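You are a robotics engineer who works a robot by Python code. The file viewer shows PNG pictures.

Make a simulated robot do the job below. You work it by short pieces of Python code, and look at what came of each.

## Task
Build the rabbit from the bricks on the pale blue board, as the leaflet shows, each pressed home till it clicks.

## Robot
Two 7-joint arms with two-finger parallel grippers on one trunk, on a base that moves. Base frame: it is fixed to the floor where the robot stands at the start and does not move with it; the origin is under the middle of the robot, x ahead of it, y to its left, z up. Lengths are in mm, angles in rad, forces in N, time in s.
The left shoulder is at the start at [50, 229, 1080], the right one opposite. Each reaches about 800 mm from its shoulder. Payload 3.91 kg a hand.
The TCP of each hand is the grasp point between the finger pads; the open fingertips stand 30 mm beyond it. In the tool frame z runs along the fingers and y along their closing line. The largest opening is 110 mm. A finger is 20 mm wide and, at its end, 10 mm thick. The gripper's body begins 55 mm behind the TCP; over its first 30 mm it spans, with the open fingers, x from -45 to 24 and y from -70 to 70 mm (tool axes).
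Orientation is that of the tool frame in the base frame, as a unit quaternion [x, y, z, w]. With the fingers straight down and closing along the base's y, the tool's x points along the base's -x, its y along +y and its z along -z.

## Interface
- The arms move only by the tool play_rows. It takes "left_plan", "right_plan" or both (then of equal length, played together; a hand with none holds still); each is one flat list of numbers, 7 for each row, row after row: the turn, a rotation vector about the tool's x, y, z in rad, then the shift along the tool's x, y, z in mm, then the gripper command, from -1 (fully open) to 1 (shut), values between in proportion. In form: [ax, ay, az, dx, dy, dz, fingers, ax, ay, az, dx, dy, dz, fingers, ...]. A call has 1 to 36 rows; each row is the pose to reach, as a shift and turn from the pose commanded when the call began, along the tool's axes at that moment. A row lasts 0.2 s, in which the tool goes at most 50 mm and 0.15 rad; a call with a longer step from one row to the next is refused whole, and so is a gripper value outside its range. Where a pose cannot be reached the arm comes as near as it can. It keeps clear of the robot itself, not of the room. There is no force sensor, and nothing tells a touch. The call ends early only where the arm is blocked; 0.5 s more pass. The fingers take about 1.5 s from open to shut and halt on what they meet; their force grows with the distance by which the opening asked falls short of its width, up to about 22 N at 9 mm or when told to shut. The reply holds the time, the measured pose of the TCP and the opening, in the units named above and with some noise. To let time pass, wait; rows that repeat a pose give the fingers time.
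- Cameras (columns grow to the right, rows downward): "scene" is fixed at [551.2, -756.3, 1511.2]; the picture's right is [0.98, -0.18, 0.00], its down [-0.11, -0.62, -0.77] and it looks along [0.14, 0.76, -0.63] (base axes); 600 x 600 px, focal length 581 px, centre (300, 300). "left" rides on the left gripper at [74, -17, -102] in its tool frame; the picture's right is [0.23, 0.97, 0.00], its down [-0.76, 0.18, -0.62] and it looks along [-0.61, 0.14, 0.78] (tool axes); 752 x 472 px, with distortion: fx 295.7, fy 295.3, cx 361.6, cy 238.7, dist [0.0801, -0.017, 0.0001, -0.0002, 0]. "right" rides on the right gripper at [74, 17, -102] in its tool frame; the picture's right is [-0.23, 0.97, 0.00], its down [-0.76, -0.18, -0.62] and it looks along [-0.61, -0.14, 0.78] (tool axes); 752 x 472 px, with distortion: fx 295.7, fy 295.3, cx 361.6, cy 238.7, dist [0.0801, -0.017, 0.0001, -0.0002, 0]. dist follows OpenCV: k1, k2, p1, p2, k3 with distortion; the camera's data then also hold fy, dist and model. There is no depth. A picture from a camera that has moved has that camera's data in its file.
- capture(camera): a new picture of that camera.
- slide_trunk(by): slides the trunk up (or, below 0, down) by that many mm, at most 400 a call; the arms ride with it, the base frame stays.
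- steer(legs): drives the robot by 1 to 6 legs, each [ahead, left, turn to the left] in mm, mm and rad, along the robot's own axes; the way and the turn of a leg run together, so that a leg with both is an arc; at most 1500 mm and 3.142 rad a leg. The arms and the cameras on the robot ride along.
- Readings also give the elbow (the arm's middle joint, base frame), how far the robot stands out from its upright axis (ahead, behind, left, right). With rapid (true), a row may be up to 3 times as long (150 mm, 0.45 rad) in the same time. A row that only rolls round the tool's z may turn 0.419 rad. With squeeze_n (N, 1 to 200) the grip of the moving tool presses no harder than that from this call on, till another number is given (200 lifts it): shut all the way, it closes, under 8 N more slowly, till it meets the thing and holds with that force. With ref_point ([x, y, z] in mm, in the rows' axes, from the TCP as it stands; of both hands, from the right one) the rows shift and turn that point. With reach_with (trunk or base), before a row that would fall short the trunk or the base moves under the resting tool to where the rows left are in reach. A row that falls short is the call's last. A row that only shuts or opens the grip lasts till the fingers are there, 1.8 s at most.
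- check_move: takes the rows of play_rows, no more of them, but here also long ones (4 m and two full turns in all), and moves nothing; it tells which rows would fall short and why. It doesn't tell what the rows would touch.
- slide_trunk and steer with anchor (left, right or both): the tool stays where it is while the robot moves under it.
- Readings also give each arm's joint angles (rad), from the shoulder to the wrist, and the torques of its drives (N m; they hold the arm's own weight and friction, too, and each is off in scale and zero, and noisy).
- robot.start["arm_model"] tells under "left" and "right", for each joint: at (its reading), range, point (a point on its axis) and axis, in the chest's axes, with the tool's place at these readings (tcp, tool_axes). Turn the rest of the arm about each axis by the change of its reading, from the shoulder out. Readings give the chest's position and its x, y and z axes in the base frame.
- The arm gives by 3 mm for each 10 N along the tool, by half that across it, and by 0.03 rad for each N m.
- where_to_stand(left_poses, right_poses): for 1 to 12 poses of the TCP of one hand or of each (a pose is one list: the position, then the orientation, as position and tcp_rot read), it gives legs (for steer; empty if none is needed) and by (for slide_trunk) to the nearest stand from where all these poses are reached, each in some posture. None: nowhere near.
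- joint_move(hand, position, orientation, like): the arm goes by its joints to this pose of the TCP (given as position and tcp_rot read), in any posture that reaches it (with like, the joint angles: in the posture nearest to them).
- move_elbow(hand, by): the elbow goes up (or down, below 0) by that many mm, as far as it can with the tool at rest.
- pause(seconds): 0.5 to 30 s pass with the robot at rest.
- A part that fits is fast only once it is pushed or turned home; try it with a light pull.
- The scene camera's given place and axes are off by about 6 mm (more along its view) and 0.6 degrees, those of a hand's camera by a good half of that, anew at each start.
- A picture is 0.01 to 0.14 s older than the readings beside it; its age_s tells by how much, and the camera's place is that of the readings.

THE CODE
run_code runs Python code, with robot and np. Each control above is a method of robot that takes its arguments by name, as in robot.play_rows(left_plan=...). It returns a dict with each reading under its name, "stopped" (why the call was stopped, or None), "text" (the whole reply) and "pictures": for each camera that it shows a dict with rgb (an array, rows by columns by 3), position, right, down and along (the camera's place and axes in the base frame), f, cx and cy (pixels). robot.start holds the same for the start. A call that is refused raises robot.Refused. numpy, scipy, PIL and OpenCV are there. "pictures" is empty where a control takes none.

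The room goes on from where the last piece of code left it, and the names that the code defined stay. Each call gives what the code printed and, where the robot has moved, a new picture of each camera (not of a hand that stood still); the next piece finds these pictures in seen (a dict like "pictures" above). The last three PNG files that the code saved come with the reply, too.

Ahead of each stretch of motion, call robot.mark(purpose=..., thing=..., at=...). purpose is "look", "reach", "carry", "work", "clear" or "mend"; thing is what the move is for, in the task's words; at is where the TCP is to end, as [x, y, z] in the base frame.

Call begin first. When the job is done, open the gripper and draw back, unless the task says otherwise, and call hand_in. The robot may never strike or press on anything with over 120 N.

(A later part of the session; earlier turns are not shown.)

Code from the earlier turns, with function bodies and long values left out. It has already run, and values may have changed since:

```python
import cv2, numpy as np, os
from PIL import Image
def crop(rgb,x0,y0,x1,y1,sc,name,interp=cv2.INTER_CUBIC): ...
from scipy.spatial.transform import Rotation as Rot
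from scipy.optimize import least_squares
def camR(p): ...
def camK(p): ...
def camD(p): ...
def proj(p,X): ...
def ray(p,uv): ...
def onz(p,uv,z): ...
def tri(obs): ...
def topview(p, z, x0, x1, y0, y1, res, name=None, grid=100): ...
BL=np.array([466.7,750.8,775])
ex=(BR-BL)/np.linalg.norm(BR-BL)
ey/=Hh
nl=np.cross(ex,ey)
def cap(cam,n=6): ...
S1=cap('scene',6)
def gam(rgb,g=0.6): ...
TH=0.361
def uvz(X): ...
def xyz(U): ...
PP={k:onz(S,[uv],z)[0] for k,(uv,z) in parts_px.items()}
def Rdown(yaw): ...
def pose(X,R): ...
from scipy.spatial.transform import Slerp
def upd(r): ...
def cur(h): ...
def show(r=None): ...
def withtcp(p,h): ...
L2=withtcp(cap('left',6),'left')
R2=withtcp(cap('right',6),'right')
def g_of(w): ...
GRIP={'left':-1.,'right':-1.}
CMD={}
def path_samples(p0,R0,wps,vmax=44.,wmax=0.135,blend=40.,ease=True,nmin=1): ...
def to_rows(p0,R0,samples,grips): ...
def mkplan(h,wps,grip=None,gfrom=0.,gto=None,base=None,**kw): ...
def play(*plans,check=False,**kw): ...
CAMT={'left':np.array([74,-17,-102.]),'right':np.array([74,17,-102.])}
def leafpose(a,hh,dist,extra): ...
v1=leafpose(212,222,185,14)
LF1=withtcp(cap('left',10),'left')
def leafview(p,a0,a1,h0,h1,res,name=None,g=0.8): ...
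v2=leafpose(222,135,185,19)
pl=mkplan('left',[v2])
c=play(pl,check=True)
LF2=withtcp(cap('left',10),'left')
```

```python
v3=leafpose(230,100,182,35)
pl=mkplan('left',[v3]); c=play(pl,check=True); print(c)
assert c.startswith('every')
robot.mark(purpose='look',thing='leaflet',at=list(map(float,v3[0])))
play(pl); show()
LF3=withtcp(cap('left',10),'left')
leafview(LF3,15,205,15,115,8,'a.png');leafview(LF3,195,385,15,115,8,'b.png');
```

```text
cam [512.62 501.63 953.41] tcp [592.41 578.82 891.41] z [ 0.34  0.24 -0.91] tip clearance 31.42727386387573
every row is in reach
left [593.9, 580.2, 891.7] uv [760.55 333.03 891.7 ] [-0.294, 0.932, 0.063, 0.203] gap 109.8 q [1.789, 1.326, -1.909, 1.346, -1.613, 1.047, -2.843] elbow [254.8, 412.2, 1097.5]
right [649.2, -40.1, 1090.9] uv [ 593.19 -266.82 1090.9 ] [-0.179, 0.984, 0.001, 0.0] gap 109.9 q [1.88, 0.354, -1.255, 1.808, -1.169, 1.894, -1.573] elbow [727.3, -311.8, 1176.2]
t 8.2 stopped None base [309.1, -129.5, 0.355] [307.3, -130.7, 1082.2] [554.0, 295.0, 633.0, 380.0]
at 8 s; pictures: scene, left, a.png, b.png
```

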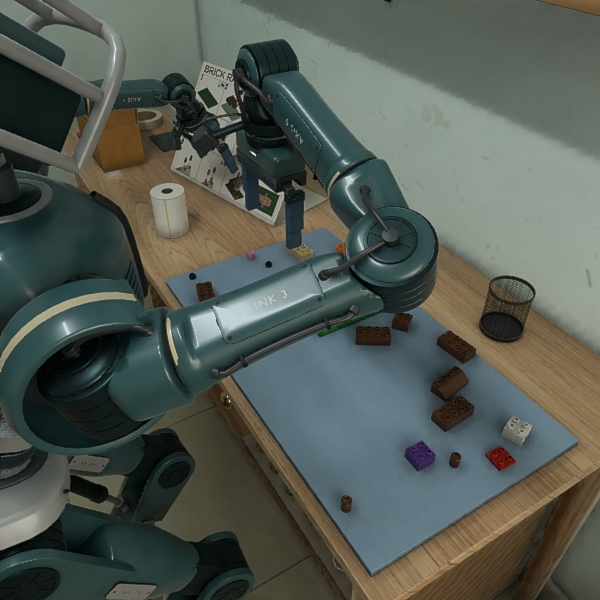

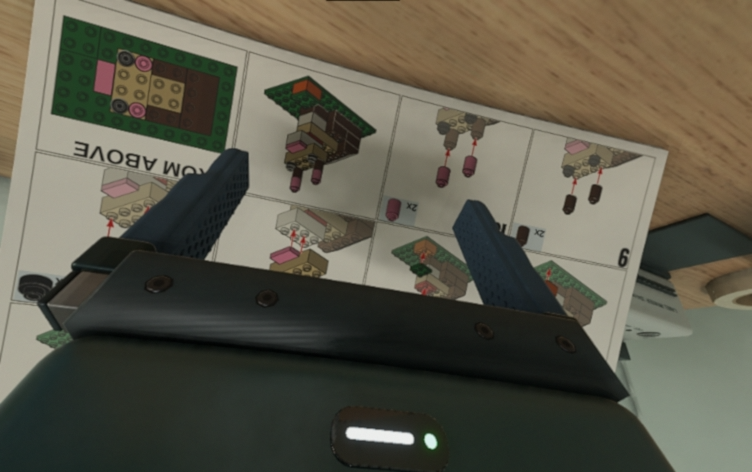

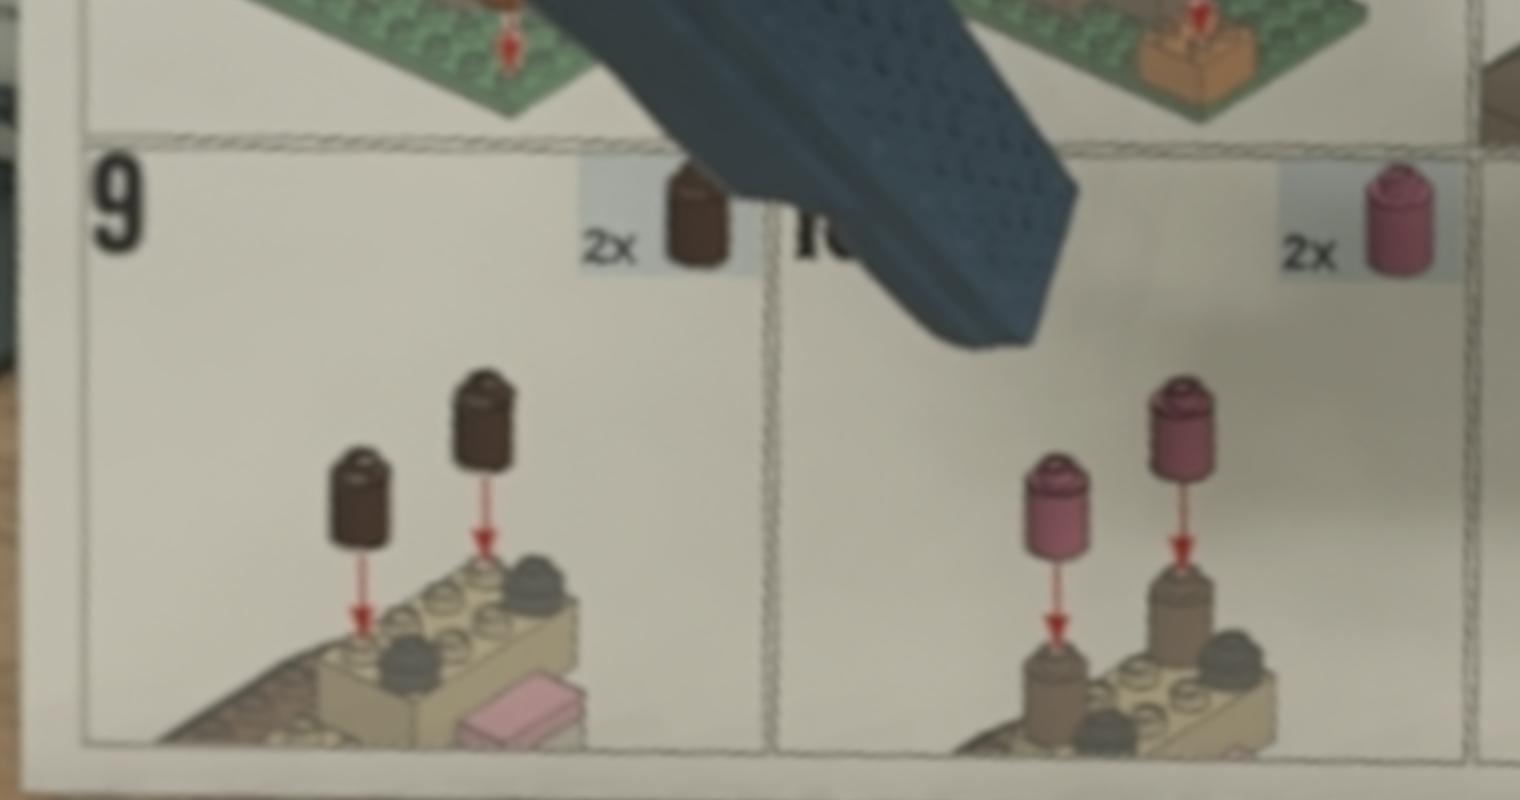

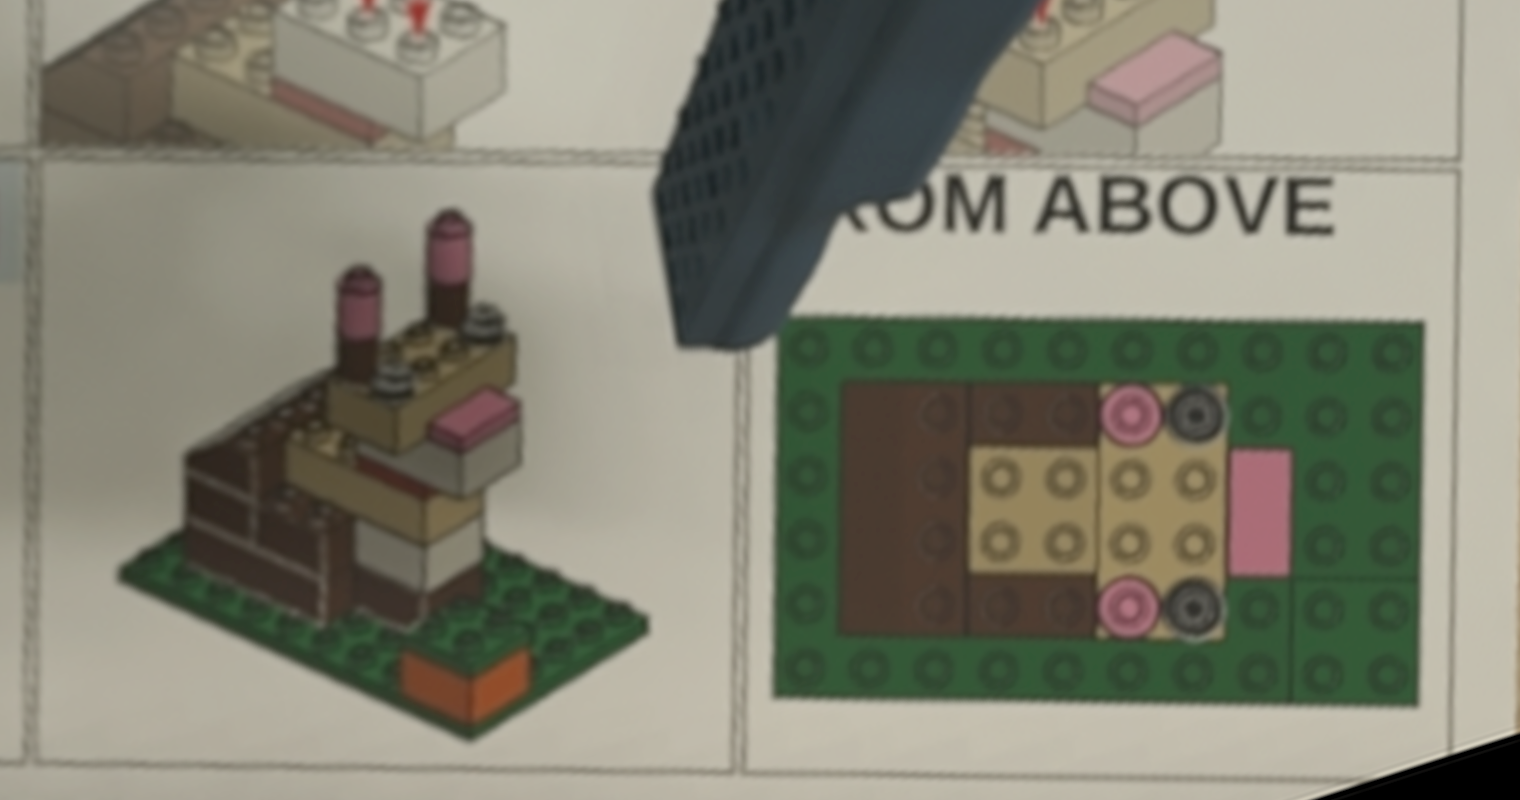

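```python
lib=r'''
from scipy import ndimage as ndi
GEO=dict(gap=0.4,sr=4.8,sh=3.4,hr=3.0,rr=7.8)
def Rz(a): return Rot.from_euler('z',a).as_matrix()
class Part:
    def __init__(s,name,kind,nx,ny,h,t=(0,0,0),yaw=0.):
        s.name,s.kind,s.nx,s.ny,s.h=name,kind,nx,ny,h; s.t=np.array(t,float); s.R=Rz(yaw)
    def at(s,R,t):
        q=Part(s.name,s.kind,s.nx,s.ny,s.h); q.R=np.array(R); q.t=np.array(t,float); return q
    @property
    def yaw(s): return np.arctan2(s.R[1,0],s.R[0,0])
    def studs(s):
        if s.kind=='tile': return np.zeros((0,2))
        a=[((i-(s.nx-1)/2)*16,(j-(s.ny-1)/2)*16) for i in range(s.nx) for j in range(s.ny)]
        if s.kind=='slope': a=[q for q in a if q[1]>0]
        return np.array(a)
    def prof(s):
        b=s.ny*8-GEO['gap']/2
        if s.kind=='slope': return [(-b,0),(b,0),(b,s.h),(0,s.h),(-b,GEO.get('lip',3.4))]
        return [(-b,0),(b,0),(b,s.h),(-b,s.h)]
    def prims(s):
        out=[]
        if s.kind=='round': out.append(('c',0,0,GEO['rr'],0,s.h))
        else:
            a=s.nx*8-GEO['gap']/2; pr=np.array(s.prof()); N=[[1,0,0],[-1,0,0]];D=[a,a]
            for i in range(len(pr)):
                e=pr[(i+1)%len(pr)]-pr[i]; n=np.array([e[1],-e[0]])/np.linalg.norm(e); N.append([0,n[0],n[1]]);D.append(n@pr[i])
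            out.append(('p',np.array(N,float),np.array(D,float)))
        for x,y in s.studs(): out.append(('c',x,y,GEO['sr'],s.h-1,s.h+GEO['sh']))
        return out
    def edges(s,C,step=1.5):
        """points, tangents, type: 0 body,1 stud rim,2 hole rim,3 stud foot,4 body bottom"""
        P=[];T=[];K=[]
        def seg(A,B,k,m=1.2):
            A=np.array(A,float);B=np.array(B,float);L=np.linalg.norm(B-A)
            if L<2*m+.5: return
            n=max(1,int((L-2*m)/step)+1); u=np.linspace(m,L-m,n+1)/L
            P.append(A+u[:,None]*(B-A));T.append(np.tile((B-A)/L,(n+1,1)));K.append(np.full(n+1,k))
        def circ(x,y,z,r,k):
            n=max(12,int(2*np.pi*r/step)//2*2);a=np.arange(n)*2*np.pi/n
            P.append(np.c_[x+r*np.cos(a),y+r*np.sin(a),np.full(n,z)]);T.append(np.c_[-np.sin(a),np.cos(a),np.zeros(n)]);K.append(np.full(n,k))
        if s.kind=='round':
            r=GEO['rr'];circ(0,0,s.h,r,0);circ(0,0,0,r,4)
            d=np.hypot(C[0],C[1])
            if d>r+1:
                a0=np.arctan2(C[1],C[0]);da=np.arccos(r/d)
                for a in(a0+da,a0-da): seg([r*np.cos(a),r*np.sin(a),0],[r*np.cos(a),r*np.sin(a),s.h],0,.8)
        else:
            a=s.nx*8-GEO['gap']/2;pr=s.prof()
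            for i,(y,z) in enumerate(pr):
                seg([-a,y,z],[a,y,z],4 if z==0 else 0); y2,z2=pr[(i+1)%len(pr)]
                for x in(-a,a): seg([x,y,z],[x,y2,z2],4 if z==0 and z2==0 else 0)
        for x,y in s.studs():
            circ(x,y,s.h+GEO['sh'],GEO['sr'],1);circ(x,y,s.h+GEO['sh'],GEO['hr'],2);circ(x,y,s.h,GEO['sr'],3)
        return np.vstack(P),np.vstack(T),np.concatenate(K)
def hits(part,C,X,eps=0.06):
    """is the segment C->X blocked by part"""
    c=(C-part.t)@part.R; x=(X-part.t)@part.R; d=x-c; out=np.zeros(len(X),bool)
    with np.errstate(all='ignore'):
        for pr in part.prims():
            if pr[0]=='p':
                N,D=pr[1],pr[2]-eps; den=d@N.T; t=(D-N@c)/den
                t0=np.where(den<0,t,-np.inf).max(1);t1=np.where(den>=0,t,np.inf).min(1)
            else:
                _,px,py,r,z0,z1=pr; r=r-eps; o=c[:2]-[px,py]; A=(d[:,:2]**2).sum(1);B=d[:,:2]@o;disc=B*B-A*(o@o-r*r)
                sq=np.sqrt(np.maximum(disc,0)); ta=(z0+eps-c[2])/d[:,2];tb=(z1-eps-c[2])/d[:,2]
                t0=np.maximum((-B-sq)/A,np.minimum(ta,tb));t1=np.minimum((-B+sq)/A,np.maximum(ta,tb)); t1=np.where(disc>0,t1,-9)
            out|=(t0<t1)&(t0<1)&(t1>0)
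    return out
def gripmask(p):
    if 'mask' in p: return p['mask']
    return None
def samples(p,part,others,kinds=(0,1,2,3,4),step=1.5):
    C=p['position'];Pl,Tl,K=part.edges((C-part.t)@part.R,step)
    m=np.isin(K,kinds);Pl,Tl,K=Pl[m],Tl[m],K[m]
    X=Pl@part.R.T+part.t
    m=((X-C)@p['along']>20); uv=proj(p,X);H,W=p['rgb'].shape[:2]
    m&=(uv[:,0]>4)&(uv[:,0]<W-5)&(uv[:,1]>6)&(uv[:,1]<H-5)
    mk=gripmask(p)
    if mk is not None: m&=~mk[np.clip(uv[:,1].round().astype(int),0,H-1),np.clip(uv[:,0].round().astype(int),0,W-1)]
    Pl,Tl,K,X=Pl[m],Tl[m],K[m],X[m]
    if len(X)==0: return Pl,Tl,K
    m=~hits(part,C,X)
    for o in others:
        if o is not part and o.name!=part.name and (np.linalg.norm(o.t-part.t)<200): m[m]&=~hits(o,C,X[m])
    return Pl[m],Tl[m],K[m]
def fimg(p):
    if 'F' not in p:
        p['F']=cv2.resize(p.get('rgbf',p['rgb']).astype(np.float32),None,fx=1,fy=1)
    return p['F']
def measure(p,X,T,w=3.):
    uv=proj(p,X);d=proj(p,X+T*.05)-uv;d/=np.linalg.norm(d,axis=1)[:,None]+1e-12;n=np.c_[-d[:,1],d[:,0]]
    o=np.arange(-w-1,w+1.01,.25);F=fimg(p);pr=0
    for e in(-.7,0,.7):
        q=(uv[:,None,:]+o[None,:,None]*n[:,None,:]+e*d[:,None,:]).astype(np.float32)
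        pr=pr+cv2.remap(F,q[...,0],q[...,1],cv2.INTER_CUBIC)/3
    g=np.linalg.norm(ndi.gaussian_filter1d(pr,1.8,axis=1,order=1,mode='nearest'),axis=2)*4
    pk=np.zeros_like(g,bool);pk[:,1:-1]=(g[:,1:-1]>=g[:,:-2])&(g[:,1:-1]>g[:,2:]);pk&=(np.abs(o)<=w)
    sc=np.where(pk,g*np.exp(-.5*(o/(w*.7))**2),0);i=np.clip(sc.argmax(1),1,len(o)-2);k=np.arange(len(i))
    a,b,c=g[k,i-1],g[k,i],g[k,i+1];off=o[i]+.25*np.clip(.5*(a-c)/(a-2*b+c-1e-9),-1,1)
    st=np.where(sc[k,i]>0,b,0)
    return uv+off[:,None]*n,n,st,off
def wt(st): return np.sqrt(st**2/(st**2+6.**2))*(st>1.5)
def overlay(p,parts,box=None,sc=5,name=None,g=0.6,kinds=(0,1,4),others=None,margin=25,step=1.0):
    pts=[]
    for q in parts:
        Pl,Tl,K=samples(p,q,others or parts,kinds,step)
        if len(Pl): pts.append(proj(p,Pl@q.R.T+q.t))
    pts=np.vstack(pts) if pts else np.zeros((0,2));H,W=p['rgb'].shape[:2]
    if box is None: box=(int(max(0,pts[:,0].min()-margin)),int(max(0,pts[:,1].min()-margin)),int(min(W,pts[:,0].max()+margin)),int(min(H,pts[:,1].max()+margin)))
    x0,y0,x1,y1=box
    if sc is None: sc=min(1300/(x1-x0),1000/(y1-y0),10)
    F=cv2.resize(fimg(p)[y0:y1,x0:x1],None,fx=sc,fy=sc,interpolation=cv2.INTER_CUBIC)
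    im=np.ascontiguousarray(np.clip((np.clip(F,0,255)/255)**g*255,0,255).astype(np.uint8))
    for u,v in pts: cv2.circle(im,(int(((u-x0+.5)*sc-.5)*16),int(((v-y0+.5)*sc-.5)*16)),14,(255,255,0),-1,cv2.LINE_AA,4)
    if name: Image.fromarray(im).save(name)
    return im
def fitpart(views,part,others,dof=(0,1,5),ws=(5,3,2,1.5),kinds=(0,1,2,4),prior=None,verbose=False):
    """dof: 0..2 shift (base axes), 3..5 turn about the part's bottom centre"""
    dof=list(dof);q=part.at(part.R,part.t);tot=np.zeros(6)
    def mv(x):
        f=np.zeros(6);f[dof]=x;return Rot.from_rotvec(f[3:]/50).as_matrix()@q.R,q.t+f[:3],f
    for w in ws:
        ms=[]
        for p in views:
            Pl,Tl,K=samples(p,q,others,kinds)
            if len(Pl)<4: continue
            m,n,st,off=measure(p,Pl@q.R.T+q.t,Tl@q.R.T,w);ms.append((p,Pl,m,n,wt(st)))
        if not ms: return q,None
        def res(x):
            R,t,f=mv(x);r=[((proj(p,Pl@R.T+t)-m)*n).sum(1)*W_ for p,Pl,m,n,W_ in ms]
            r=np.concatenate(r);sg=w/4+.1;r=np.sign(r)*sg*np.sqrt(np.log1p((r/sg)**2)+1e-14)
            return np.r_[r,((tot+f)*(prior if prior is not None else 0.02))[dof]]
        so=least_squares(res,np.zeros(len(dof)),diff_step=None,x_scale=1.,jac='3-point');q.R,q.t,f=mv(so.x);tot+=f
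    r=np.concatenate([(((proj(p,Pl@q.R.T+q.t)-m)*n).sum(1))[W_>.5] for p,Pl,m,n,W_ in ms])
    return q,dict(n=len(r),of=sum(len(a[1]) for a in ms),med=round(float(np.median(np.abs(r))),2) if len(r) else None,d=tot.round(2))
def cap(cam,n=4):
    ps=[robot.capture(camera=cam)['pictures'][cam] for i in range(n)]
    p=dict(ps[-1]); p['rgbf']=np.mean([q['rgb'].astype(np.float32) for q in ps],0); p['rgb']=np.clip(p['rgbf']+.5,0,255).astype(np.uint8)
    if cam!='scene': withtcp(p,cam)
    return p
'''
open('/workdir/lib1.py','w').write(lib); exec(lib)
BZ=777.
spec={'blackA':('round',1,1,6.4,0),'blackB':('round',1,1,6.4,0),'pinkA':('round',1,1,19.2,0),'pinkB':('round',1,1,19.2,0),'earA':('round',1,1,19.2,0),'earB':('round',1,1,19.2,0),
'brownA':('box',4,2,19.2,92),'brownB':('box',4,2,19.2,-10),'brownC':('box',4,2,19.2,113),'brownD':('box',4,2,19.2,20),'slope':('slope',4,2,19.2,28),
'tanA':('box',4,2,19.2,112),'tanB':('box',4,2,19.2,2),'white23':('box',3,2,19.2,0),'white22':('box',2,2,19.2,45),'brown22':('box',2,2,19.2,-25),'orange':('box',2,2,19.2,25),'purple':('box',2,2,19.2,20),
'green22':('box',2,2,6.4,42),'red':('box',2,2,6.4,15),'tile':('tile',2,1,6.4,35)}
PT={k:Part(k,v[0],v[1],v[2],v[3],[PP[k][0],PP[k][1],BZ],np.radians(v[4])) for k,v in spec.items()}
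PT['plate']=Part('plate','box',10,6,6.4,[787,81,BZ],TH)
for k in PT:
    PT[k],info=fitpart([S1],PT[k],list(PT.values()),ws=(4,3,2,2,1.5),kinds=(0,4)); print(k,uvz(PT[k].t)[0],round(np.degrees(PT[k].yaw-TH),1),info)
overlay(S1,list(PT.values()),(180,225,430,360),5.5,'a.png',kinds=(0,4));overlay(S1,list(PT.values()),(330,300,550,525),5,'b.png',kinds=(0,4));
```

```text
blackA [555.35  43.01 777.  ] 3.6 {'n': 53, 'of': 53, 'med': 0.14, 'd': array([-1.  ,  3.28,  0.  ,  0.  ,  0.  , 21.22])}
blackB [711.33  -1.8  777.  ] 4.7 {'n': 53, 'of': 54, 'med': 0.17, 'd': array([-0.59,  2.83,  0.  ,  0.  ,  0.  , 22.16])}
pinkA [615.61 -91.62 777.  ] -9.4 {'n': 70, 'of': 70, 'med': 0.23, 'd': array([-1.47, -1.93,  0.  ,  0.  ,  0.  ,  9.86])}
pinkB [690.36  40.85 777.  ] -19.4 {'n': 70, 'of': 70, 'med': 0.18, 'd': array([-1.17,  2.54,  0.  ,  0.  ,  0.  ,  1.15])}
earA [ 707.36 -581.5   777.  ] -41.9 {'n': 74, 'of': 75, 'med': 0.08, 'd': array([  0.2 ,   0.22,   0.  ,   0.  ,   0.  , -18.51])}
earB [ 529.8  -557.83  777.  ] -3.1 {'n': 75, 'of': 75, 'med': 0.1, 'd': array([-0.53, -0.41,  0.  ,  0.  ,  0.  , 15.34])}
brownA [551.09 -37.27 777.  ] 74.3 {'n': 218, 'of': 220, 'med': 0.24, 'd': array([-2.35,  5.33,  0.  ,  0.  ,  0.  ,  2.59])}
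brownB [ 764.19 -302.58  777.  ] -33.7 {'n': 214, 'of': 214, 'med': 0.29, 'd': array([-0.52,  2.38,  0.  ,  0.  ,  0.  , -2.65])}
brownC [ 874.93 -402.9   777.  ] 96.3 {'n': 213, 'of': 221, 'med': 0.32, 'd': array([-0.34,  1.12,  0.  ,  0.  ,  0.  ,  3.43])}
brownD [ 765.37 -513.63  777.  ] 4.5 {'n': 226, 'of': 228, 'med': 0.25, 'd': array([0.57, 0.13, 0.  , 0.  , 0.  , 4.48])}
slope [ 806.35 -463.69  777.  ] 10.5 {'n': 255, 'of': 256, 'med': 0.3, 'd': array([ 1.79, -2.48,  0.  ,  0.  ,  0.  ,  2.77])}
tanA [789.34   2.93 777.  ] 96.9 {'n': 217, 'of': 217, 'med': 0.16, 'd': array([-1.46,  2.09,  0.  ,  0.  ,  0.  ,  4.87])}
tanB [ 691.6  -109.73  777.  ] -14.6 {'n': 211, 'of': 211, 'med': 0.16, 'd': array([-1.53,  1.29,  0.  ,  0.  ,  0.  ,  3.54])}
white23 [ 769.76 -119.76  777.  ] -16.9 {'n': 184, 'of': 186, 'med': 0.18, 'd': array([0.26, 1.62, 0.  , 0.  , 0.  , 3.29])}
white22 [ 826.03 -590.34  777.  ] 19.5 {'n': 163, 'of': 163, 'med': 0.16, 'd': array([-0.2 , -0.69,  0.  ,  0.  ,  0.  , -4.19])}
brown22 [ 834.99 -299.6   777.  ] -55.4 {'n': 159, 'of': 159, 'med': 0.24, 'd': array([-0.5 ,  0.05,  0.  ,  0.  ,  0.  , -8.45])}
orange [876.46 -51.48 777.  ] 9.2 {'n': 152, 'of': 153, 'med': 0.31, 'd': array([-0.99, -1.63,  0.  ,  0.  ,  0.  ,  4.29])}
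purple [ 667.89 -549.02  777.  ] -0.1 {'n': 163, 'of': 165, 'med': 0.29, 'd': array([0.05, 0.71, 0.  , 0.  , 0.  , 0.49])}
green22 [ 593.67 -156.7   777.  ] 23.3 {'n': 138, 'of': 138, 'med': 0.36, 'd': array([-1.27,  0.29,  0.  ,  0.  ,  0.  ,  1.7 ])}
red [ 771.2  -611.59  777.  ] -2.5 {'n': 138, 'of': 138, 'med': 0.51, 'd': array([-0.28, -0.05,  0.  ,  0.  ,  0.  ,  2.77])}
tile [810.44 -65.04 777.  ] 17.7 {'n': 104, 'of': 105, 'med': 0.09, 'd': array([-0.27,  1.57,  0.  ,  0.  ,  0.  ,  2.99])}
plate [ 762.28 -201.58  777.  ] -0.6 {'n': 497, 'of': 497, 'med': 0.32, 'd': array([-2.65, -0.34,  0.  ,  0.  ,  0.  , -0.49])}
at 8 s; pictures: a.png, b.png
```

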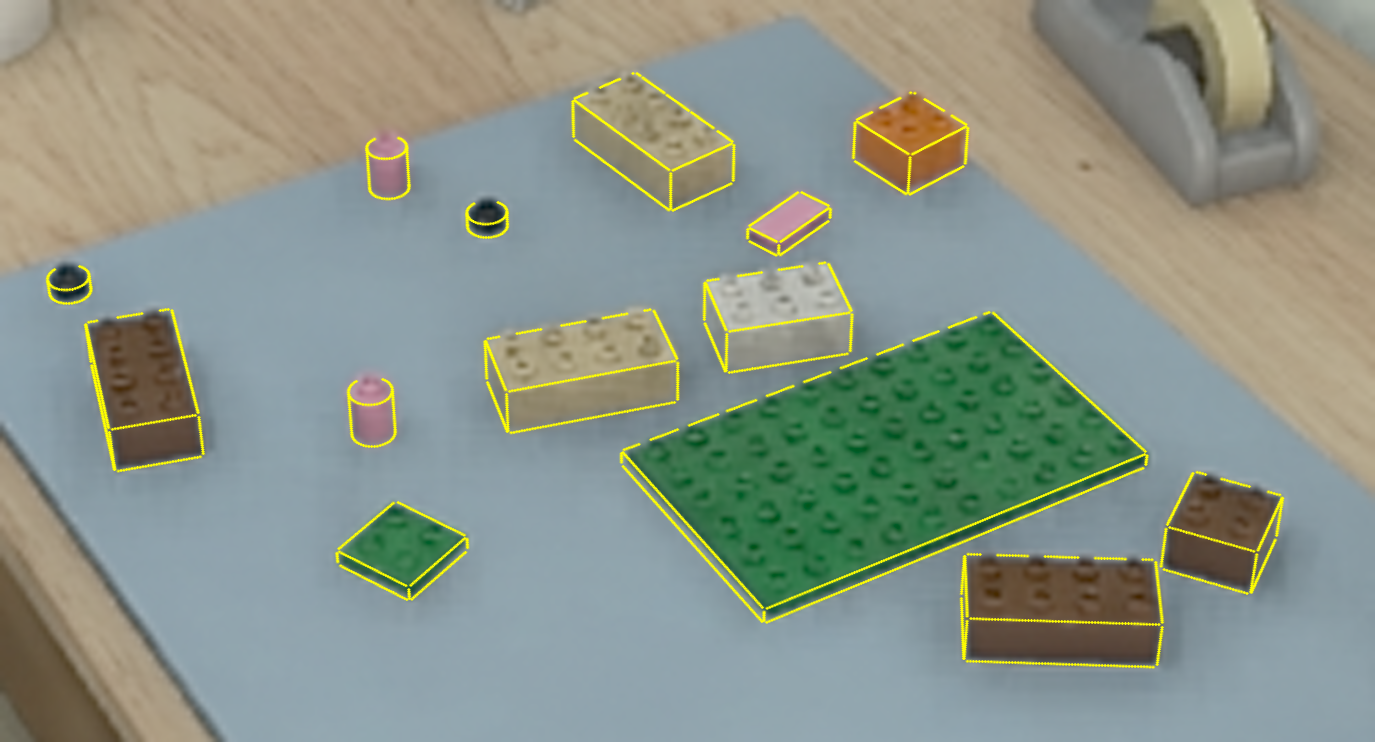

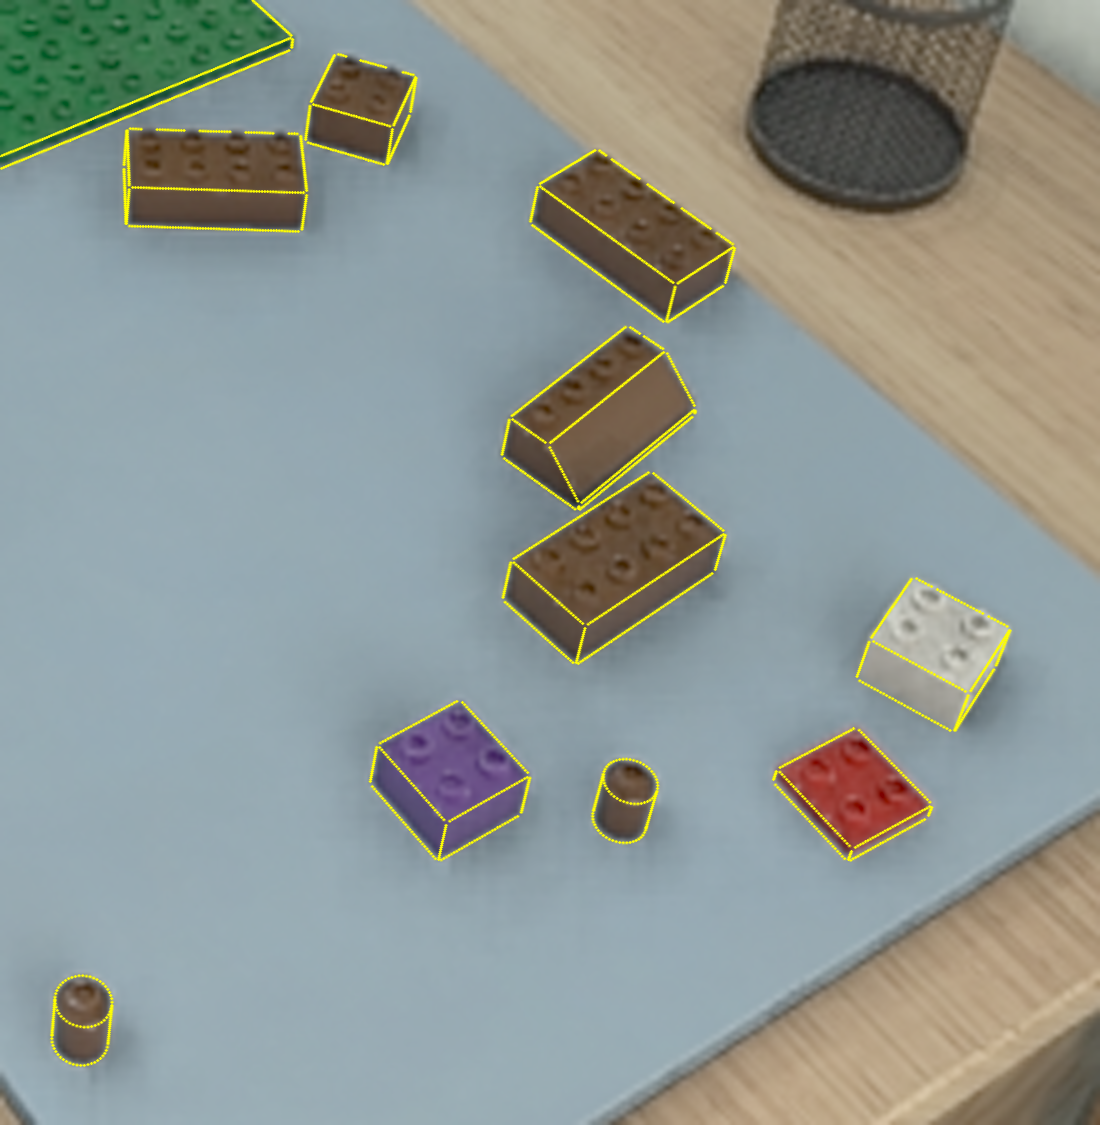

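```python
def U(u,v,z): return xyz([u,v,z])[0]
def RY(deg): return Rdown(TH+np.radians(deg))
step=U(45,15,0)
pre=PT['brownB'].t+[0,0,98]
pl=mkplan('left',[(U(700,240,975),RY(8),60),(U(565,-15,935),RY(0))],grip=g_of(84))
pr=mkplan('right',[(pre-step,RY(-33.7))],grip=g_of(52),vmax=32)
c=play(pl,pr,check=True);print(c,len(pl['sm']),len(pr['sm']))
assert c.startswith('every')
robot.mark(purpose='reach',thing='brown 2x4 brick',at=list(map(float,pre)))
play(pl,pr);show()
R3=cap('right');L3=cap('left')
r=upd(robot.steer(legs=[[45,15,0]]));show()
R4=cap('right');L4=cap('left')
```

```text
every row is in reach 11 9
left [533.4, 182.0, 934.2] uv [563.3  -18.13 934.2 ] [-0.181, 0.984, 0.003, 0.0] gap 83.7 q [2.016, 1.054, -1.881, 2.34, -1.361, 1.485, -1.895] elbow [328.9, 399.6, 1144.0]
right [785.0, -42.6, 872.6] uv [ 719.36 -317.12  872.6 ] [0.112, 0.994, -0.003, 0.0] gap 51.7 q [1.606, 0.466, -1.667, 1.614, -1.545, 1.494, -1.414] elbow [742.7, -339.3, 1085.7]
t 10.9 stopped None base [309.1, -129.4, 0.355] [307.7, -130.3, 1080.1] [528.0, 295.0, 552.0, 412.0]
left [568.8, 212.2, 932.3] uv [607.09  -2.38 932.3 ] [-0.18, 0.984, 0.002, -0.001] gap 83.7 q [2.014, 1.056, -1.881, 2.339, -1.361, 1.485, -1.899] elbow [362.8, 431.6, 1145.6]
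right [821.6, -14.1, 873.9] uv [ 763.66 -303.39  873.9 ] [0.113, 0.994, -0.003, 0.0] gap 51.7 q [1.606, 0.466, -1.667, 1.614, -1.545, 1.494, -1.414] elbow [782.9, -310.3, 1086.7]
t 12.0 stopped None base [341.2, -98.1, 0.355] [342.9, -98.9, 1079.1] [529.0, 295.0, 552.0, 413.0]
at 12 s; pictures: scene, right, left
```

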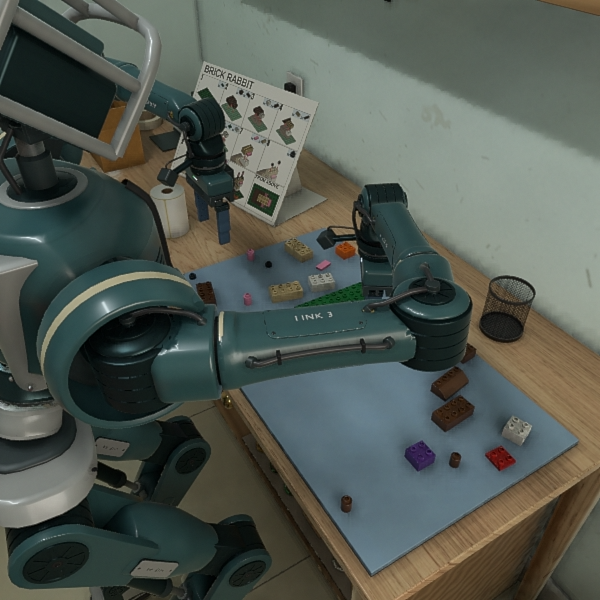

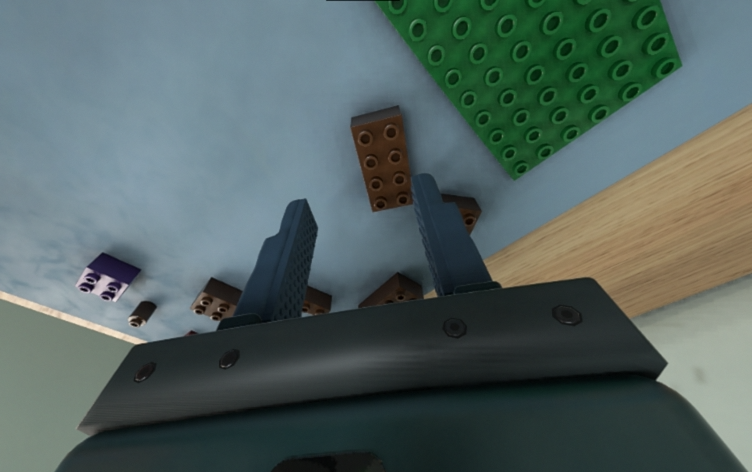

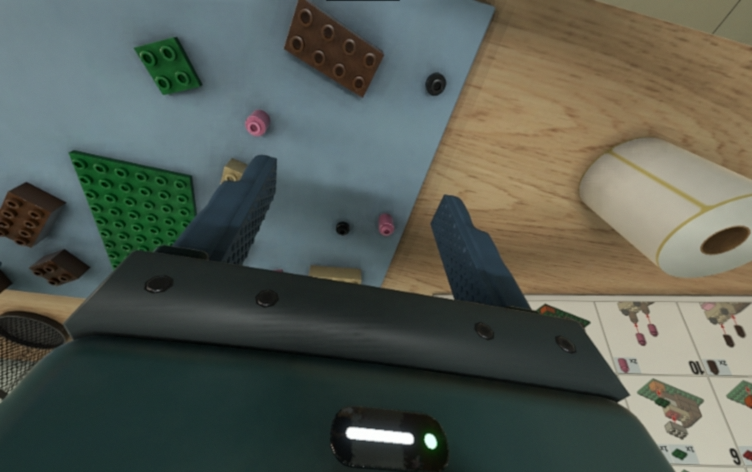

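```python
for p in (R4,L4,R3,L3,R2,L2):
    Rm=p['R'].as_matrix(); print(p['hand'],(p['position']-p['tcp'])@Rm,(camR(p)@Rm).round(4).ravel()*100)
crop(gam(R4['rgb']),330,0,700,230,4,'a.png')
overlay(R4,list(PT.values()),(330,0,700,230),4,'b.png')
crop(gam(L4['rgb']),50,0,470,270,3.5,'c.png')
```

```text
right [  74.77   15.1  -101.64] [-22.41  97.46  -0.17 -76.18 -17.62 -62.34 -60.78 -13.84  78.19]
left [  73.17  -16.82 -102.88] [ 22.8   97.37   0.09 -76.09  17.88 -62.38 -60.75  14.15  78.16]
right [  72.73   14.98 -103.24] [-22.75  97.38  -0.11 -76.08 -17.84 -62.4  -60.79 -14.11  78.14]
left [  73.13  -16.68 -100.68] [ 22.76  97.38   0.02 -76.13  17.8  -62.35 -60.71  14.18  78.18]
right [  76.14   16.68 -101.79] [-22.72  97.38   0.45 -76.26 -17.5  -62.28 -60.57 -14.49  78.24]
left [  73.55  -18.18 -101.98] [ 22.61  97.41   0.26 -76.2   17.85 -62.25 -60.69  13.88  78.26]
at 12 s; pictures: a.png, b.png, c.png
```

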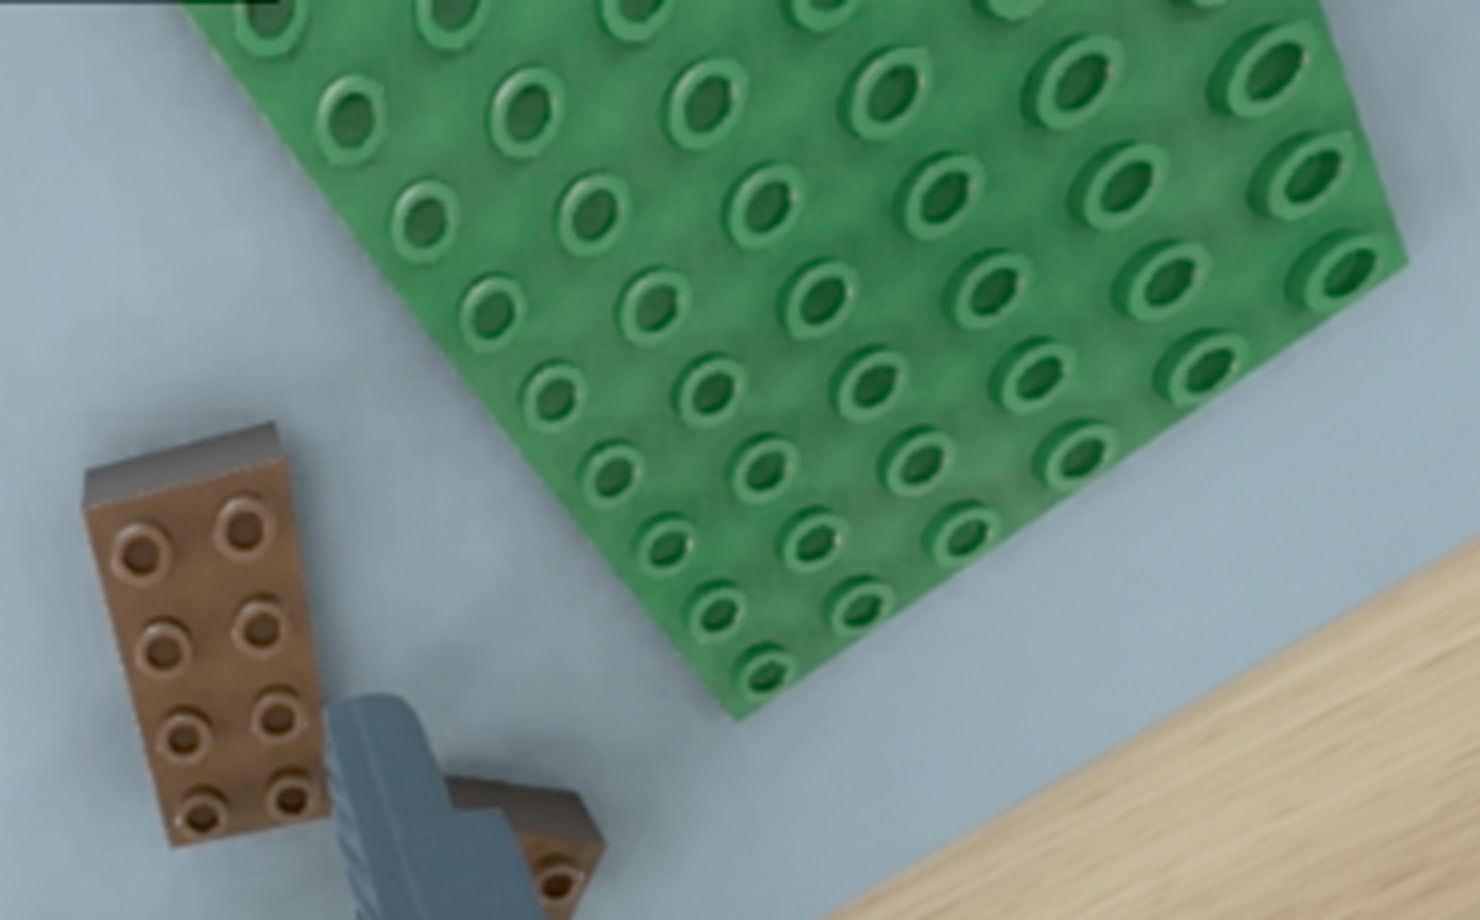

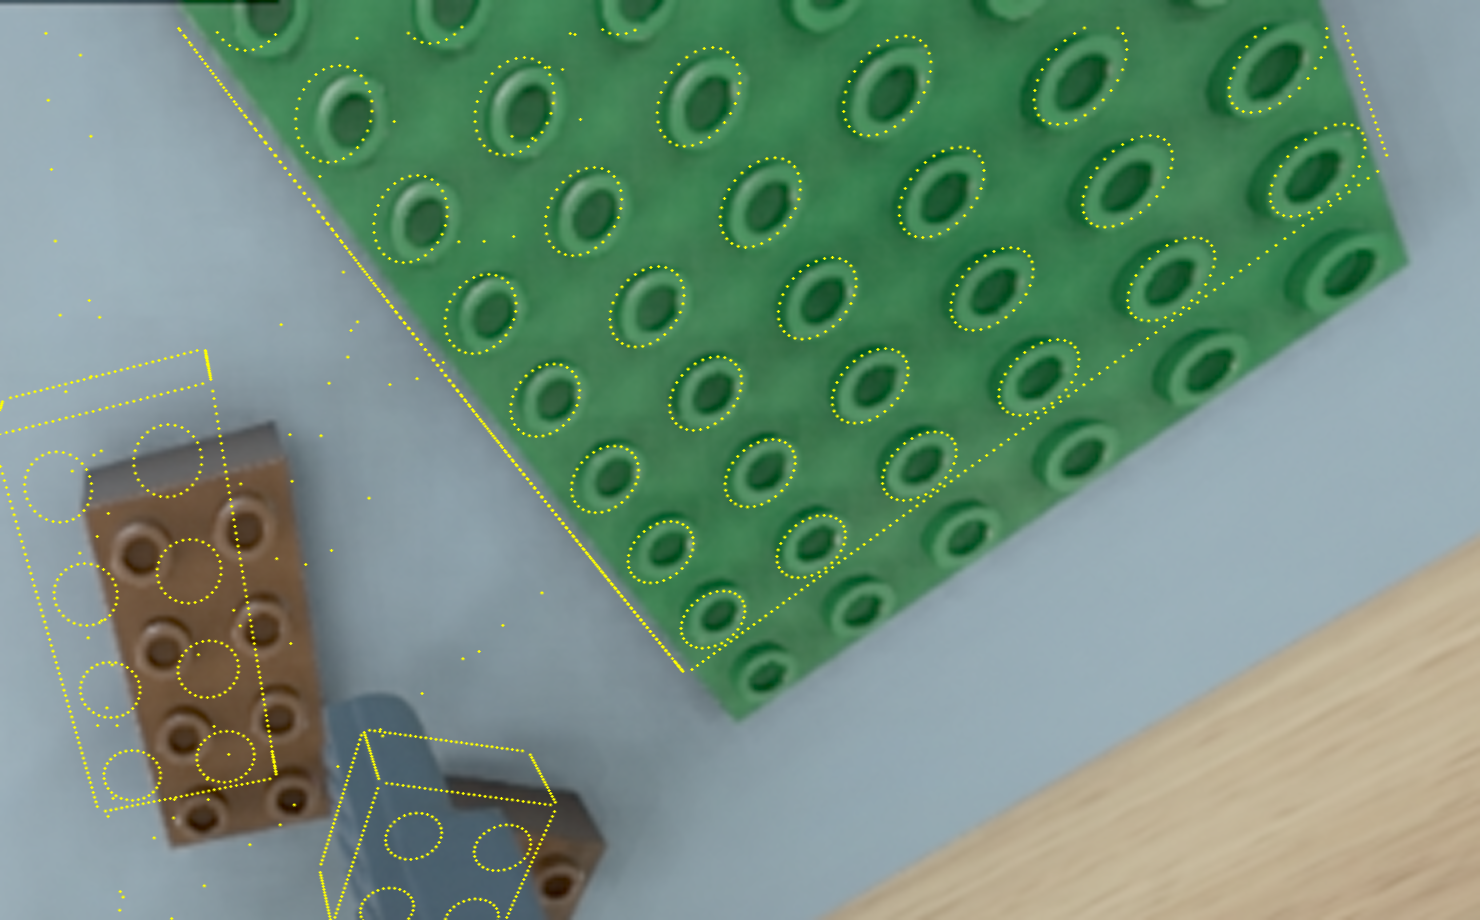

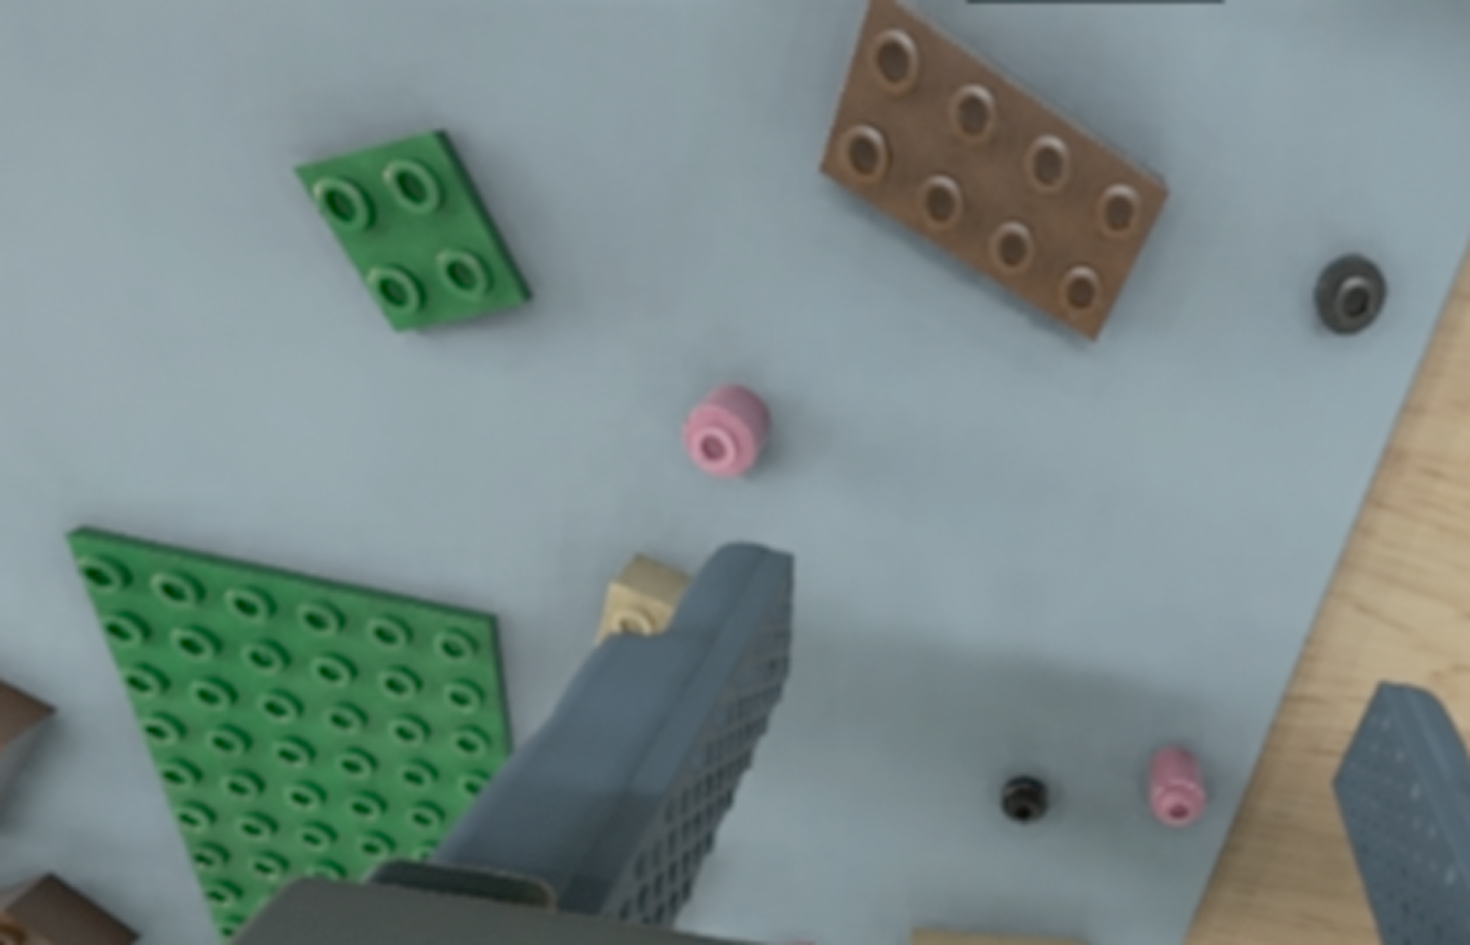

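```python
lib2=r'''
_proj0=proj if '_proj0' not in globals() else _proj0
def proj(p,X):
    X=np.atleast_2d(np.array(X,float))
    if '_R' not in p: p['_R']=camR(p)
    Y=(X-p['position'])@p['_R'].T
    z=np.maximum(Y[:,2],1e-3);x=Y[:,0]/z; y=Y[:,1]/z; d=camD(p); r2=np.minimum(x*x+y*y,3.0)
    k=1+d[0]*r2+d[1]*r2**2
    xd=x*k+2*d[2]*x*y+d[3]*(r2+2*x*x); yd=y*k+d[2]*(r2+2*y*y)+2*d[3]*x*y
    return np.clip(np.c_[p['f']*xd+p['cx'],p.get('fy',p['f'])*yd+p['cy']],-1e4,1e4)
NOMR={}
for h_,sg in(('left',1),('right',-1)):
    M=np.array([[sg*.2275,.9738,0],[-.7612,sg*.1778,-.6236],[-.6073,sg*.1419,.7817]]);u_,_,vt_=np.linalg.svd(M);NOMR[h_]=u_@vt_
NOMT={'left':np.array([73.6,-17.2,-102.]),'right':np.array([73.6,17.2,-102.])}
def toolpose(p):
    """TCP pose that goes with the camera's given place"""
    g=p.get('given',p);Rm=camR(g).T@NOMR[p['hand']];return g['position']-Rm@NOMT[p['hand']],Rm
def setcal(p,c):
    if 'given' not in p: p['given']={k:np.array(p[k]) for k in('position','right','down','along')}
    g=p['given'];R0=camR(g)
    Rn=Rot.from_rotvec(c[3:6]/100).as_matrix()@R0
    if 'hand' in p: Rt=R0.T@NOMR[p['hand']];p['position']=g['position']+Rt@c[:3]
    else: p['position']=g['position']+c[:3]
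    p['right'],p['down'],p['along']=Rn;p['_R']=Rn;return p
BODY={'right':[(0,471),(55,468),(75,426),(112,358),(116,340),(215,322),(216,312),(440,286),(500,278),(598,272),(672,362),(700,400),(751,460),(751,471)],
      'left':[(0,471),(0,400),(60,345),(36,300),(75,250),(100,235),(150,240),(160,248),(580,313),(632,398),(700,471)]}
def mkmask(p):
    h=p['hand'];m=np.zeros(p['rgb'].shape[:2],np.uint8);cv2.fillPoly(m,[np.array(BODY[h],np.int32)],1)
    T,Rm=toolpose(p);g=p['gap']/2
    for sg in(-1,1):
        for (xa,y0,y1,z0,z1) in((10.2,0,10.5,0,30.3),(11.5,0,21,-58,6)):
            B=np.array([[x,sg*(g+y),z] for x in(-xa,xa) for y in(y0,y1) for z in np.linspace(z0,z1,4)])
            uv=proj(p,B@Rm.T+T);cv2.fillConvexPoly(m,cv2.convexHull(uv.round().astype(np.int32)),1)
    p['mask']=cv2.dilate(m,np.ones((7,7),np.uint8))>0;return p
CAL=globals().get('CAL',{'scene':np.zeros(6),'left':np.zeros(6),'right':np.zeros(6)})
def prep(p):
    setcal(p,CAL[p.get('hand','scene')])
    if 'hand' in p: mkmask(p)
    return p
def coarse(p,part,others,rng=24,st=1.5,yaws=(0,)):
    F=ndi.gaussian_filter(fimg(p),(1.2,1.2,0));gx=ndi.sobel(F[...,0],1),ndi.sobel(F[...,1],1),ndi.sobel(F[...,2],1)
    gx=np.stack(gx,2);gy=np.stack([ndi.sobel(F[...,k],0) for k in range(3)],2);best=(-1,None)
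    H,W=F.shape[:2]
    for ya in yaws:
        q=part.at(Rz(np.radians(ya))@part.R,part.t);Pl,Tl,K=samples(p,q,others,(0,4),2.5)
        if len(Pl)<8: continue
        X=Pl@q.R.T+q.t;d=proj(p,X+Tl@q.R.T*.05)-proj(p,X);d/=np.linalg.norm(d,axis=1)[:,None]+1e-9
        for dx in np.arange(-rng,rng+.1,st):
            for dy in np.arange(-rng,rng+.1,st):
                uv=proj(p,X+[dx,dy,0]).round().astype(int);i=np.clip(uv[:,1],0,H-1);j=np.clip(uv[:,0],0,W-1)
                g=np.linalg.norm(-gx[i,j]*d[:,1:2]+gy[i,j]*d[:,0:1],axis=1)
                if 'mask' in p: g=g*~p['mask'][i,j]
                s_=np.sqrt(g).mean()
                if s_>best[0]: best=(s_,q.at(q.R,q.t+[dx,dy,0]))
    return best
'''
open('/workdir/lib2.py','w').write(lib2); exec(lib2)
for p in (S1,L2,R2,L3,R3,L4,R4): prep(p)
PT0={k:v.at(v.R,v.t) for k,v in PT.items()}
for nm,p,ks in(('R2',R2,['plate','brownB','brown22','brownC','purple','earB','green22','tanA','tanB','pinkA']),('L2',L2,['plate','brownA','green22','tanA','tanB','white23','brownD','white22']),('R3',R3,['plate','brownB','purple']),('R4',R4,['plate','brownB','purple']),('L4',L4,['plate','green22','brownA','pinkA','brownB'])):
    for k in ks:
        s_,q=coarse(p,PT[k],[],st=2)
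        if q is not None: print(nm,k,round(s_,1),uvz(q.t-PT[k].t)[0])
im=R4['rgb'].copy();im[R4['mask']]//=2;im2=L4['rgb'].copy();im2[L4['mask']]//=2;Image.fromarray(np.vstack([im,im2])).save('a.png')
```

```text
R2 plate 12.5 [15.92  2.54  0.  ]
R2 brownB 10.6 [15.92  2.54  0.  ]
R2 brown22 11.1 [14.05  3.25  0.  ]
R2 brownC 12.5 [14.05  3.25  0.  ]
R2 purple 12.0 [14.05  3.25  0.  ]
R2 earB 13.8 [14.76  5.12  0.  ]
R2 green22 11.6 [15.92  2.54  0.  ]
R2 tanA 6.8 [15.92  2.54  0.  ]
R2 tanB 7.3 [15.92  2.54  0.  ]
R2 pinkA 9.3 [15.22  0.67  0.  ]
L2 plate 10.8 [10.31  4.66  0.  ]
L2 brownA 11.4 [11.47  2.08  0.  ]
L2 green22 12.3 [11.02  6.53  0.  ]
L2 tanA 9.7 [9.6  2.79 0.  ]
L2 tanB 10.3 [10.31  4.66  0.  ]
L2 white23 11.8 [7.73 3.49 0.  ]
L2 brownD 10.9 [7.98 9.81 0.  ]
L2 white22 9.2 [ -3.32 -20.12   0.  ]
R3 plate 10.5 [15.22  0.67  0.  ]
R3 brownB 4.8 [15.22  0.67  0.  ]
R3 purple 13.1 [14.76  5.12  0.  ]
R4 plate 11.0 [15.22  0.67  0.  ]
R4 brownB 8.5 [14.05  3.25  0.  ]
R4 purple 12.4 [15.47  6.99  0.  ]
L4 plate 8.8 [10.1  15.43  0.  ]
L4 green22 10.3 [13.84 14.01  0.  ]
L4 brownA 9.4 [14.76  5.12  0.  ]
L4 pinkA 9.1 [12.43 10.27  0.  ]
L4 brownB 7.7 [ 7.52 14.26  0.  ]
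at 12 s; pictures: a.png
```

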